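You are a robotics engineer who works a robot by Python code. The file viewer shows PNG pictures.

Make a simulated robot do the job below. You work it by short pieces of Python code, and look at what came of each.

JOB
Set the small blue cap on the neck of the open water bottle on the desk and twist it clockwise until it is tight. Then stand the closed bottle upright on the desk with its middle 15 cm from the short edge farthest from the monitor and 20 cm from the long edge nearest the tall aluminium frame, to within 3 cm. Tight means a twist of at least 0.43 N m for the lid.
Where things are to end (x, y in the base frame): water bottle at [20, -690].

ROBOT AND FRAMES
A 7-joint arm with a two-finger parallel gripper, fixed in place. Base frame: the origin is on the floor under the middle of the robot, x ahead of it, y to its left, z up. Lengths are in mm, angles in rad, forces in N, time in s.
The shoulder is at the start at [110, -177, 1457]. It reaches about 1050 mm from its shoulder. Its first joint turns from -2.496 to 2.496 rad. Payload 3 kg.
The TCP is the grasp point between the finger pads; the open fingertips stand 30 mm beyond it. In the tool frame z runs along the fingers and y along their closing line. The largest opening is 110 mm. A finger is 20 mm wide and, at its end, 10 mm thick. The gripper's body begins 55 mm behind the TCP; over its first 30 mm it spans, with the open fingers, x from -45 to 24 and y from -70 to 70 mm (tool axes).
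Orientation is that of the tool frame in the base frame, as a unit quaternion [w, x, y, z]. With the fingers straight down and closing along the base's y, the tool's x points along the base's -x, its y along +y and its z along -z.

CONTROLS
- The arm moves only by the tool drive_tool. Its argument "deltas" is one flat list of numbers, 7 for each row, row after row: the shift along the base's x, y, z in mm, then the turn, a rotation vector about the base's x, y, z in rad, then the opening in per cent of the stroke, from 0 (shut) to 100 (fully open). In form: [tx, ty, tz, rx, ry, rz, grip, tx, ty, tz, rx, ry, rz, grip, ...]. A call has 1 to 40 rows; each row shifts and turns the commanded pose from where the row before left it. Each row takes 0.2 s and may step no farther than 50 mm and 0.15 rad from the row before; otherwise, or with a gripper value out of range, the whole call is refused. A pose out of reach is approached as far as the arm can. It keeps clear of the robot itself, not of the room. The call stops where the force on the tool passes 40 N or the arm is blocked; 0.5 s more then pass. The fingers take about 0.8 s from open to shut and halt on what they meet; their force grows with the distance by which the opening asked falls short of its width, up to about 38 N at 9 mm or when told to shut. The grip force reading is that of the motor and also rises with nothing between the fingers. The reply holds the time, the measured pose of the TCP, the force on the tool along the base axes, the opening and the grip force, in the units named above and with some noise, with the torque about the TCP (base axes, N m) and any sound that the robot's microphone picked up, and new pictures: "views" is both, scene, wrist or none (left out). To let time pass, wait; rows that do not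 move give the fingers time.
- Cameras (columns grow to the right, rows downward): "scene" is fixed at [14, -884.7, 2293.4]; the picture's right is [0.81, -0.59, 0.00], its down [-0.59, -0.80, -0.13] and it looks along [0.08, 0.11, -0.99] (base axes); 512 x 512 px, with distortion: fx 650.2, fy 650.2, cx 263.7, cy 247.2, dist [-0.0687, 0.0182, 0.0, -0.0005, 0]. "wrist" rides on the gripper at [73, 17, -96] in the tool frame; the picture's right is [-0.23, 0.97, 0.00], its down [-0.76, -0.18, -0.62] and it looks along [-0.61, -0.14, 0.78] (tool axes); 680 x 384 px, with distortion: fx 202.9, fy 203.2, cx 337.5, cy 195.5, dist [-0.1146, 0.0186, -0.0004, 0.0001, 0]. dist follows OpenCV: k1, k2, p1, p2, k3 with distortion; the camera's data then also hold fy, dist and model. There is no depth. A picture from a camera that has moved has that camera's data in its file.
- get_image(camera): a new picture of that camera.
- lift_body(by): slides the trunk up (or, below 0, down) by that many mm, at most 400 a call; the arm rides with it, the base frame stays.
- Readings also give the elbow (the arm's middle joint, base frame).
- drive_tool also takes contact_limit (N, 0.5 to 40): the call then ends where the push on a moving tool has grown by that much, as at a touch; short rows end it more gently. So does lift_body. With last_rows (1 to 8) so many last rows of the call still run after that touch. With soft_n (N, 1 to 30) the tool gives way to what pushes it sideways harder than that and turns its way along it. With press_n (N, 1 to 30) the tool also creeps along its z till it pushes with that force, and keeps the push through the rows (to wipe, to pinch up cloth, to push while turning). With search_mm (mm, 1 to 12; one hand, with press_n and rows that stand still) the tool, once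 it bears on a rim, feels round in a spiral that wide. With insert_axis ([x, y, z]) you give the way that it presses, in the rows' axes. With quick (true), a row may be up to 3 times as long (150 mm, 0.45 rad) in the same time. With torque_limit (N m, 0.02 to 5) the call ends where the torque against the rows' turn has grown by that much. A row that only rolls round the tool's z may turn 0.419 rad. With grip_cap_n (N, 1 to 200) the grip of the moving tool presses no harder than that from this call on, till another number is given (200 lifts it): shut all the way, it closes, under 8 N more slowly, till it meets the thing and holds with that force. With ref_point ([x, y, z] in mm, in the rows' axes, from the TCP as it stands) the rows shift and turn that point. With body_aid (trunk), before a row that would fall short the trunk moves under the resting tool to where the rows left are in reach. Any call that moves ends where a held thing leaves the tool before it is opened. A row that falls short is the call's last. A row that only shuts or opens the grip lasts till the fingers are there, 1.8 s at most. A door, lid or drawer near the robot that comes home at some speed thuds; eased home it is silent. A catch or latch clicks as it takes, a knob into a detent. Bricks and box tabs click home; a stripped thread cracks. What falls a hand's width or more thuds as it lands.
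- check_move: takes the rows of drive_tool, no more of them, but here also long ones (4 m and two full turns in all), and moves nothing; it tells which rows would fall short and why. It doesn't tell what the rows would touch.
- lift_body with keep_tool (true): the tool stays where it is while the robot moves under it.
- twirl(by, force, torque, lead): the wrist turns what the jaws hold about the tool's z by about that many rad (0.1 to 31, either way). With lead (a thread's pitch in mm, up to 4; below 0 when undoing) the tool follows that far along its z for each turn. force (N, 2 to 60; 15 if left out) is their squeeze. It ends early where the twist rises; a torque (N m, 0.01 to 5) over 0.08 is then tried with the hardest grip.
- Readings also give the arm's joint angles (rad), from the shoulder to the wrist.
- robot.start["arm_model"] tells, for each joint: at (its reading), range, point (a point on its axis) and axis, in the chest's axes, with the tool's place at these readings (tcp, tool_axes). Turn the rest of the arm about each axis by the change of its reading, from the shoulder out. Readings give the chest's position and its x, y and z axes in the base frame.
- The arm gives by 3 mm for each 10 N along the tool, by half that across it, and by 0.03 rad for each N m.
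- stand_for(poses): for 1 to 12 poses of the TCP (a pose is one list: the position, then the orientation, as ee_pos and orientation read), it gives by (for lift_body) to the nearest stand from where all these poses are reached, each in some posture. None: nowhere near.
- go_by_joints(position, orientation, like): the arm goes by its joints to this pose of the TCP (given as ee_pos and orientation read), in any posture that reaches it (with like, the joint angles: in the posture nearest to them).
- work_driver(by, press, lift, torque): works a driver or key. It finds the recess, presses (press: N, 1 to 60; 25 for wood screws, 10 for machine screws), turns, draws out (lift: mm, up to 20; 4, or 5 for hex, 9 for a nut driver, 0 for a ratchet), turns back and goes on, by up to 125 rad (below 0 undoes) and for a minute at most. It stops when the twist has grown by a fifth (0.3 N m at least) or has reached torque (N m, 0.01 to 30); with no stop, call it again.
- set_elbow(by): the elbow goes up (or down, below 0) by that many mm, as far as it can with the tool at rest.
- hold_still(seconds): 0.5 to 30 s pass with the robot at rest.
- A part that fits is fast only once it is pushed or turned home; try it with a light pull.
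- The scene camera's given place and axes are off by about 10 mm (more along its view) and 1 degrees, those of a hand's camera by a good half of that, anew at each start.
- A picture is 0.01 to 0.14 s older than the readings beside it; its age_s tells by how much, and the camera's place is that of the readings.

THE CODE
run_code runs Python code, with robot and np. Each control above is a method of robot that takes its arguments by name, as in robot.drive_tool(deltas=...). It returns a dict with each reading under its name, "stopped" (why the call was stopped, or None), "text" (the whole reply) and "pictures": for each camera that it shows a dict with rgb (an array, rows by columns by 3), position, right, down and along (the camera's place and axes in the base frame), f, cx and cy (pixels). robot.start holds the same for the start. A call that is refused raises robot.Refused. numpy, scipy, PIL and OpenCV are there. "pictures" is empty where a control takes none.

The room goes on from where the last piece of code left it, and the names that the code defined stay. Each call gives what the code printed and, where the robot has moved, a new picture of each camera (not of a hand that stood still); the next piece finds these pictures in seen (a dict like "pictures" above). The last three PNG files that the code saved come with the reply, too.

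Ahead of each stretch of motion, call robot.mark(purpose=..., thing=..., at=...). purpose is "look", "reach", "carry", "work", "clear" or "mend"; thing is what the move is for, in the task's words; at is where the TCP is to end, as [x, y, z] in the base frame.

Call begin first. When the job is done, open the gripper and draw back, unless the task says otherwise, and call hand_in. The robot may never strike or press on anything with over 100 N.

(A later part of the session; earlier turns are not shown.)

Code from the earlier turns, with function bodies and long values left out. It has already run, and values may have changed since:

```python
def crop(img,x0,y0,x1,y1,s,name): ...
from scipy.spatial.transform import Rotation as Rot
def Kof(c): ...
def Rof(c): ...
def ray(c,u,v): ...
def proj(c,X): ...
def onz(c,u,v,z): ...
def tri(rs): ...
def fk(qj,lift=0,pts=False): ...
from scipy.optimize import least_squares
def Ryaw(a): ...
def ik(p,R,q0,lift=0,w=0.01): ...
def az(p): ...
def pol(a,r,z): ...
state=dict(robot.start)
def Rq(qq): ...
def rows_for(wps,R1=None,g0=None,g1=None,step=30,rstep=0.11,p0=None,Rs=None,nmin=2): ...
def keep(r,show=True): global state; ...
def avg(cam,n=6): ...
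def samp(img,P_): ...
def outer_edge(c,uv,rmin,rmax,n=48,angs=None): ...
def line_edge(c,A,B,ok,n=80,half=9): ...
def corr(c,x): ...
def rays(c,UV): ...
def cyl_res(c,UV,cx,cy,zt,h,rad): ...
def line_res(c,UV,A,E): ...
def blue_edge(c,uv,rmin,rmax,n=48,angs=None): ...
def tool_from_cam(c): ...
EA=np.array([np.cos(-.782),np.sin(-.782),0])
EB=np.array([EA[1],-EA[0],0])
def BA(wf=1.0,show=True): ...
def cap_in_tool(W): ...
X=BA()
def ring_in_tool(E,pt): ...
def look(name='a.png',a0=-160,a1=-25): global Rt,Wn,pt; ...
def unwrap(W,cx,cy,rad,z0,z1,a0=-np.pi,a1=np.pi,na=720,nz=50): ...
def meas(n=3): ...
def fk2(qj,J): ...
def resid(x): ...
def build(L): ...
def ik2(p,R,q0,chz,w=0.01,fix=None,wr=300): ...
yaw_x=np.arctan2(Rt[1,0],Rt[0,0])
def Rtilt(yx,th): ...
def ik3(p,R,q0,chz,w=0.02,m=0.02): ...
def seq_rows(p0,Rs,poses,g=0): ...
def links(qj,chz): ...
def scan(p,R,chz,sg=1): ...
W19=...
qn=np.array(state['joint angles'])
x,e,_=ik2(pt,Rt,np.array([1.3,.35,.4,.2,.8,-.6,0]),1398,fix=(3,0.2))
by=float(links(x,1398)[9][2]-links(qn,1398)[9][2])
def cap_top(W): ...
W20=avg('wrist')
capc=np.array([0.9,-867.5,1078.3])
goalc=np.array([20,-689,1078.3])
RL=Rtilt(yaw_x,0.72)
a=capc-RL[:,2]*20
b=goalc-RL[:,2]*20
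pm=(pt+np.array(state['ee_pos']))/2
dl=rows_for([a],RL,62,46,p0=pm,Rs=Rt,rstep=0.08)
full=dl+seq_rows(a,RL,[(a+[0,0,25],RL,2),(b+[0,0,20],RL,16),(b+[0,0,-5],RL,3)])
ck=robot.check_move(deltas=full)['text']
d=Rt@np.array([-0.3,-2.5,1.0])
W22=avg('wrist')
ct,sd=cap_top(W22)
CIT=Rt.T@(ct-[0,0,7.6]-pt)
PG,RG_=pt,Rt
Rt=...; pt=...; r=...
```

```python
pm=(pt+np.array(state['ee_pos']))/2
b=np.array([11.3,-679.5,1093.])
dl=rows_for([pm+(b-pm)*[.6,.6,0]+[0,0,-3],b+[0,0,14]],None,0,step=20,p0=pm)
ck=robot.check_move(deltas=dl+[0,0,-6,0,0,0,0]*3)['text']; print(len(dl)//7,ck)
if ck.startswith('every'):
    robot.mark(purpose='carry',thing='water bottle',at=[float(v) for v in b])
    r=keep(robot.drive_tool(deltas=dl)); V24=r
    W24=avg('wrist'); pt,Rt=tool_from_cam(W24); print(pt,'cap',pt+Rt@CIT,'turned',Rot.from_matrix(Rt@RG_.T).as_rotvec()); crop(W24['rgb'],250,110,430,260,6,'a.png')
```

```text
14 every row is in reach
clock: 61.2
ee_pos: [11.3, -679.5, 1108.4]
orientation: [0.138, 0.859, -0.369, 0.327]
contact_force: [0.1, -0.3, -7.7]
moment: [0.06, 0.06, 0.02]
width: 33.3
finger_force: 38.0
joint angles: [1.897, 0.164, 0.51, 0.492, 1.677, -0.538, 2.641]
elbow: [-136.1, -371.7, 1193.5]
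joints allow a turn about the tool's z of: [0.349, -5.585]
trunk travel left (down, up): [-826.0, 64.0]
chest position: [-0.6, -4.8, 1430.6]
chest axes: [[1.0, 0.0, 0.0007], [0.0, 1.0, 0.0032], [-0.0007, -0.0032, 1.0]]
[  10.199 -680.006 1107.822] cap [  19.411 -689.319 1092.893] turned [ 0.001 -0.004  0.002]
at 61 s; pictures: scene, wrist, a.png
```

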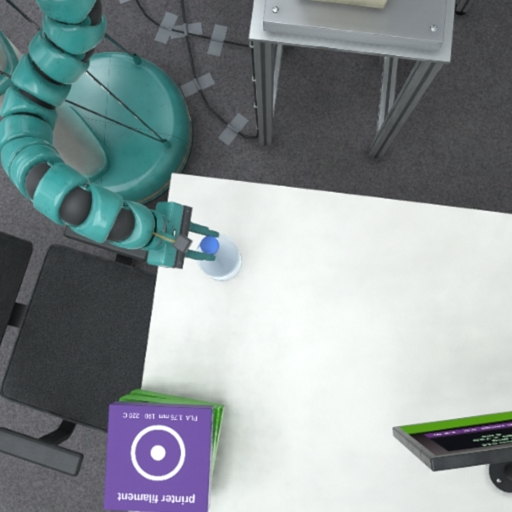

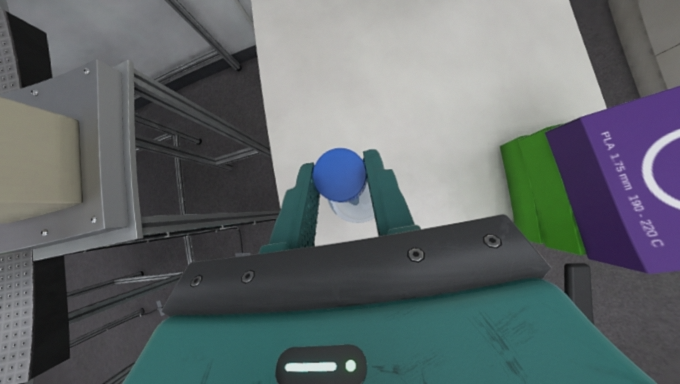

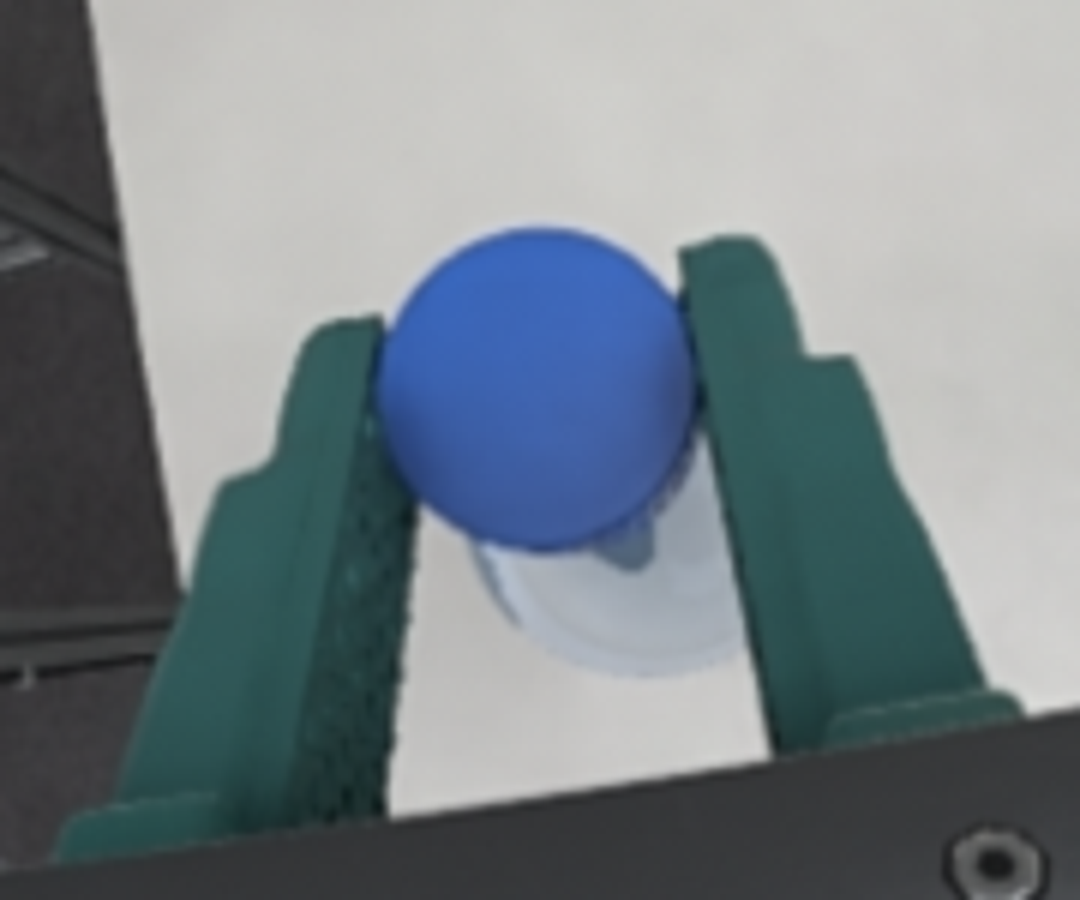

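```python
r=keep(robot.drive_tool(deltas=[0,0,-4,0,0,0,0]*3+[0,0,-1.5,0,0,0,0]*6,contact_limit=7)); V25=r
W25=avg('wrist'); pt,Rt=tool_from_cam(W25); print(pt,'cap',pt+Rt@CIT)
for dd in (-Rt[:,2]*90,-Rt[:,2]*70+[0,0,30],np.array([-50,20,80.]),np.array([-40,0,90.]),np.array([0,0,90.])):
    print(dd,robot.check_move(deltas=rows_for([pt+dd],None,65,100,step=25,p0=pt))['text'])
```

```text
clock: 63.6
ee_pos: [11.6, -678.7, 1093.3]
orientation: [0.138, 0.859, -0.368, 0.327]
contact_force: [0.1, 0.2, -3.5]
moment: [-0.01, 0.06, -0.01]
width: 33.3
finger_force: 37.8
joint angles: [1.888, 0.152, 0.51, 0.489, 1.66, -0.529, 2.613]
elbow: [-134.0, -365.2, 1182.0]
joints allow a turn about the tool's z of: [0.349, -5.585]
trunk travel left (down, up): [-823.0, 67.0]
chest position: [-0.5, -4.4, 1430.5]
chest axes: [[1.0, 0.0, 0.0006], [0.0, 1.0, 0.0029], [-0.0006, -0.0029, 1.0]]
stopped in row 9: the force on the tool changed by as much as was asked; the commanded pose now lies on the row's line, as far along as the tool got
[  10.701 -678.718 1093.101] cap [  19.885 -688.056 1078.171]
[-41.314  42.972  67.428] every row is in reach
[-32.133  33.422  82.444] every row is in reach
[-50.  20.  80.] every row is in reach
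[-40.   0.  90.] every row is in reach
[ 0.  0. 90.] every row is in reach
at 64 s; pictures: scene, wrist
```

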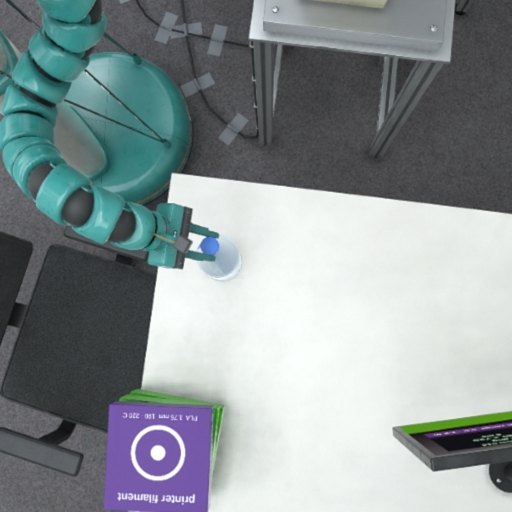

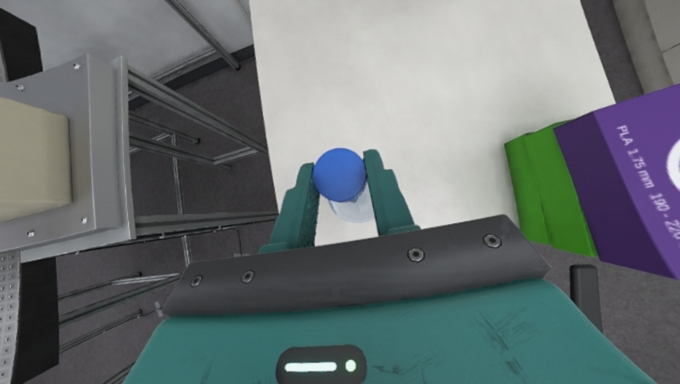

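```python
r=keep(robot.drive_tool(deltas=[0,0,-1.1,0,0,0,0, 0,0,0,0,0,0,0]))
dd=np.array([-55,20,80.])
robot.mark(purpose='clear',thing='water bottle',at=[float(v) for v in pt+dd])
dl=[0,0,0,0,0,0,70]+rows_for([pt+dd],None,78,100,step=25,p0=pt)
ck=robot.check_move(deltas=dl)['text']; print(ck)
if ck.startswith('every'):
    r=keep(robot.drive_tool(deltas=dl)); V26=r
    W26=avg('wrist'); S26=avg('scene'); c=corr(W26,X[:6])
    uv=proj(c,[20,-688,1086])[0]; E=blue_edge(W26,uv,10,26)
    s_=least_squares(lambda x:cyl_res(c,E,x[0],x[1],1086,19,17.7)-X[-3],[20,-688],loss='soft_l1',f_scale=.3)
    print('cap at',s_.x,s_.fun.std(),'from short edge',(s_.x-X[6:8])@EA[:2],'from long edge',(s_.x-X[6:8])@EB[:2])
    crop(W26['rgb'],260,70,440,230,6,'a.png'); crop(S26['rgb'],130,160,300,330,6,'b.png')
```

```text
clock: 64.1
ee_pos: [10.4, -677.7, 1093.8]
orientation: [0.138, 0.859, -0.368, 0.328]
contact_force: [0.8, -0.3, -1.3]
moment: [-0.01, 0.01, 0.01]
width: 33.3
finger_force: 38.1
joint angles: [1.888, 0.152, 0.51, 0.489, 1.66, -0.529, 2.609]
elbow: [-132.8, -365.7, 1183.3]
joints allow a turn about the tool's z of: [0.349, -5.585]
trunk travel left (down, up): [-823.0, 67.0]
chest position: [-0.9, -3.5, 1430.5]
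chest axes: [[1.0, 0.0, 0.0006], [0.0, 1.0, 0.0026], [-0.0006, -0.0026, 1.0]]
every row is in reach
clock: 67.8
ee_pos: [-42.6, -659.0, 1170.3]
orientation: [0.138, 0.858, -0.369, 0.328]
contact_force: [-0.7, 0.4, 0.7]
moment: [-0.01, -0.01, -0.01]
width: 109.9
finger_force: 0.1
joint angles: [2.033, 0.22, 0.492, 0.482, 1.787, -0.597, 2.62]
elbow: [-173.0, -359.2, 1230.8]
joints allow a turn about the tool's z of: [0.349, -5.585]
trunk travel left (down, up): [-823.0, 67.0]
chest position: [-1.3, -3.4, 1430.4]
chest axes: [[1.0, 0.0, 0.0009], [0.0, 1.0, 0.0025], [-0.0009, -0.0025, 1.0]]
cap at [  20.101 -685.76 ] 0.5243924670236931 from short edge 150.28114240794898 from long edge 200.1255069394718
at 68 s; pictures: scene, wrist, a.png, b.png
```

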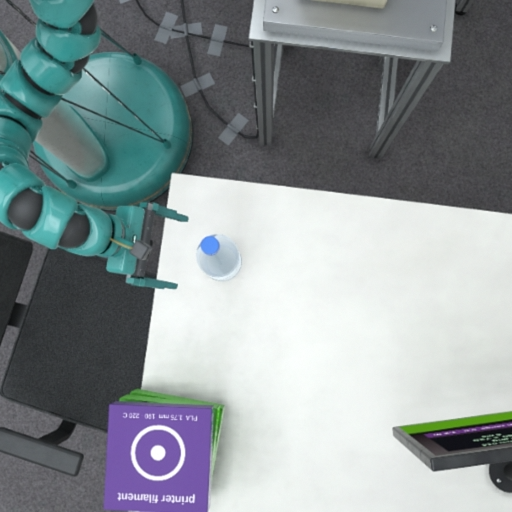

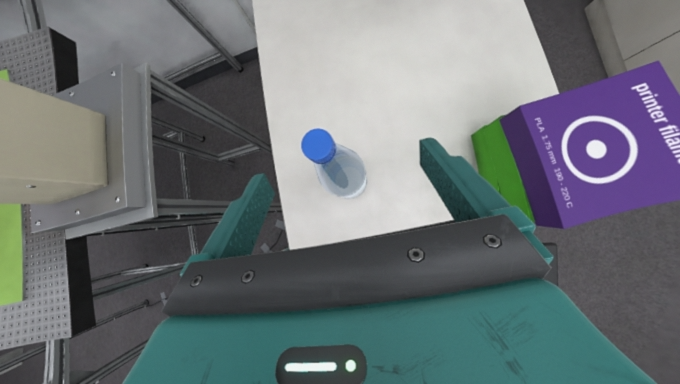

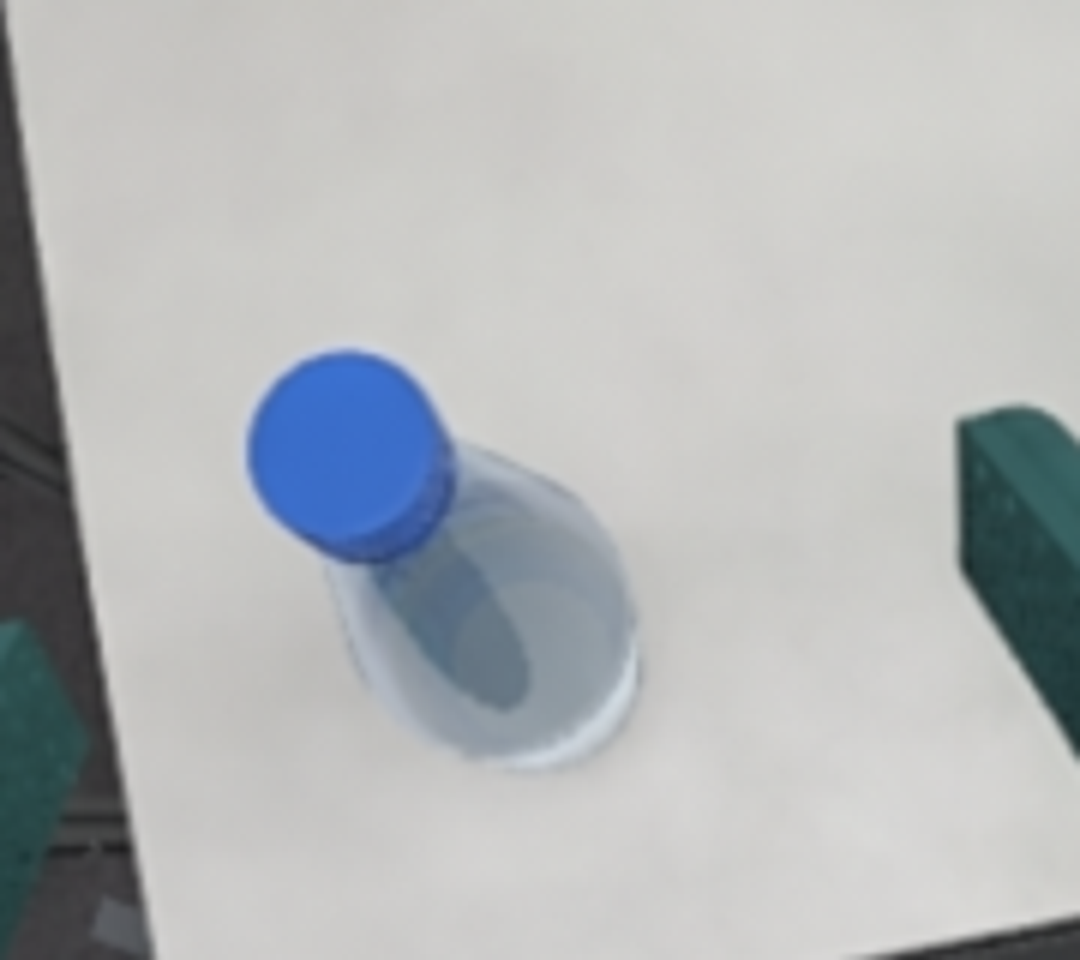

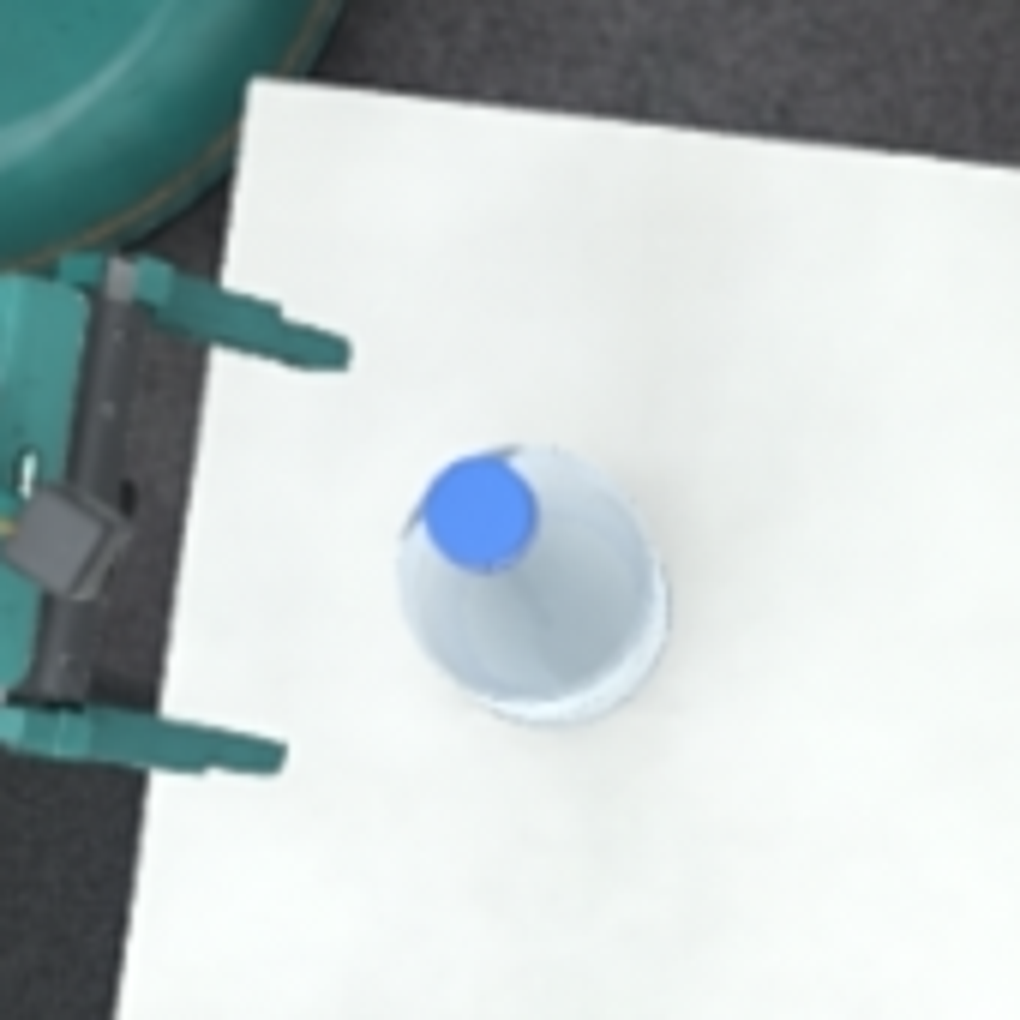

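Request:
hand_in()

```text
Handed in.
```

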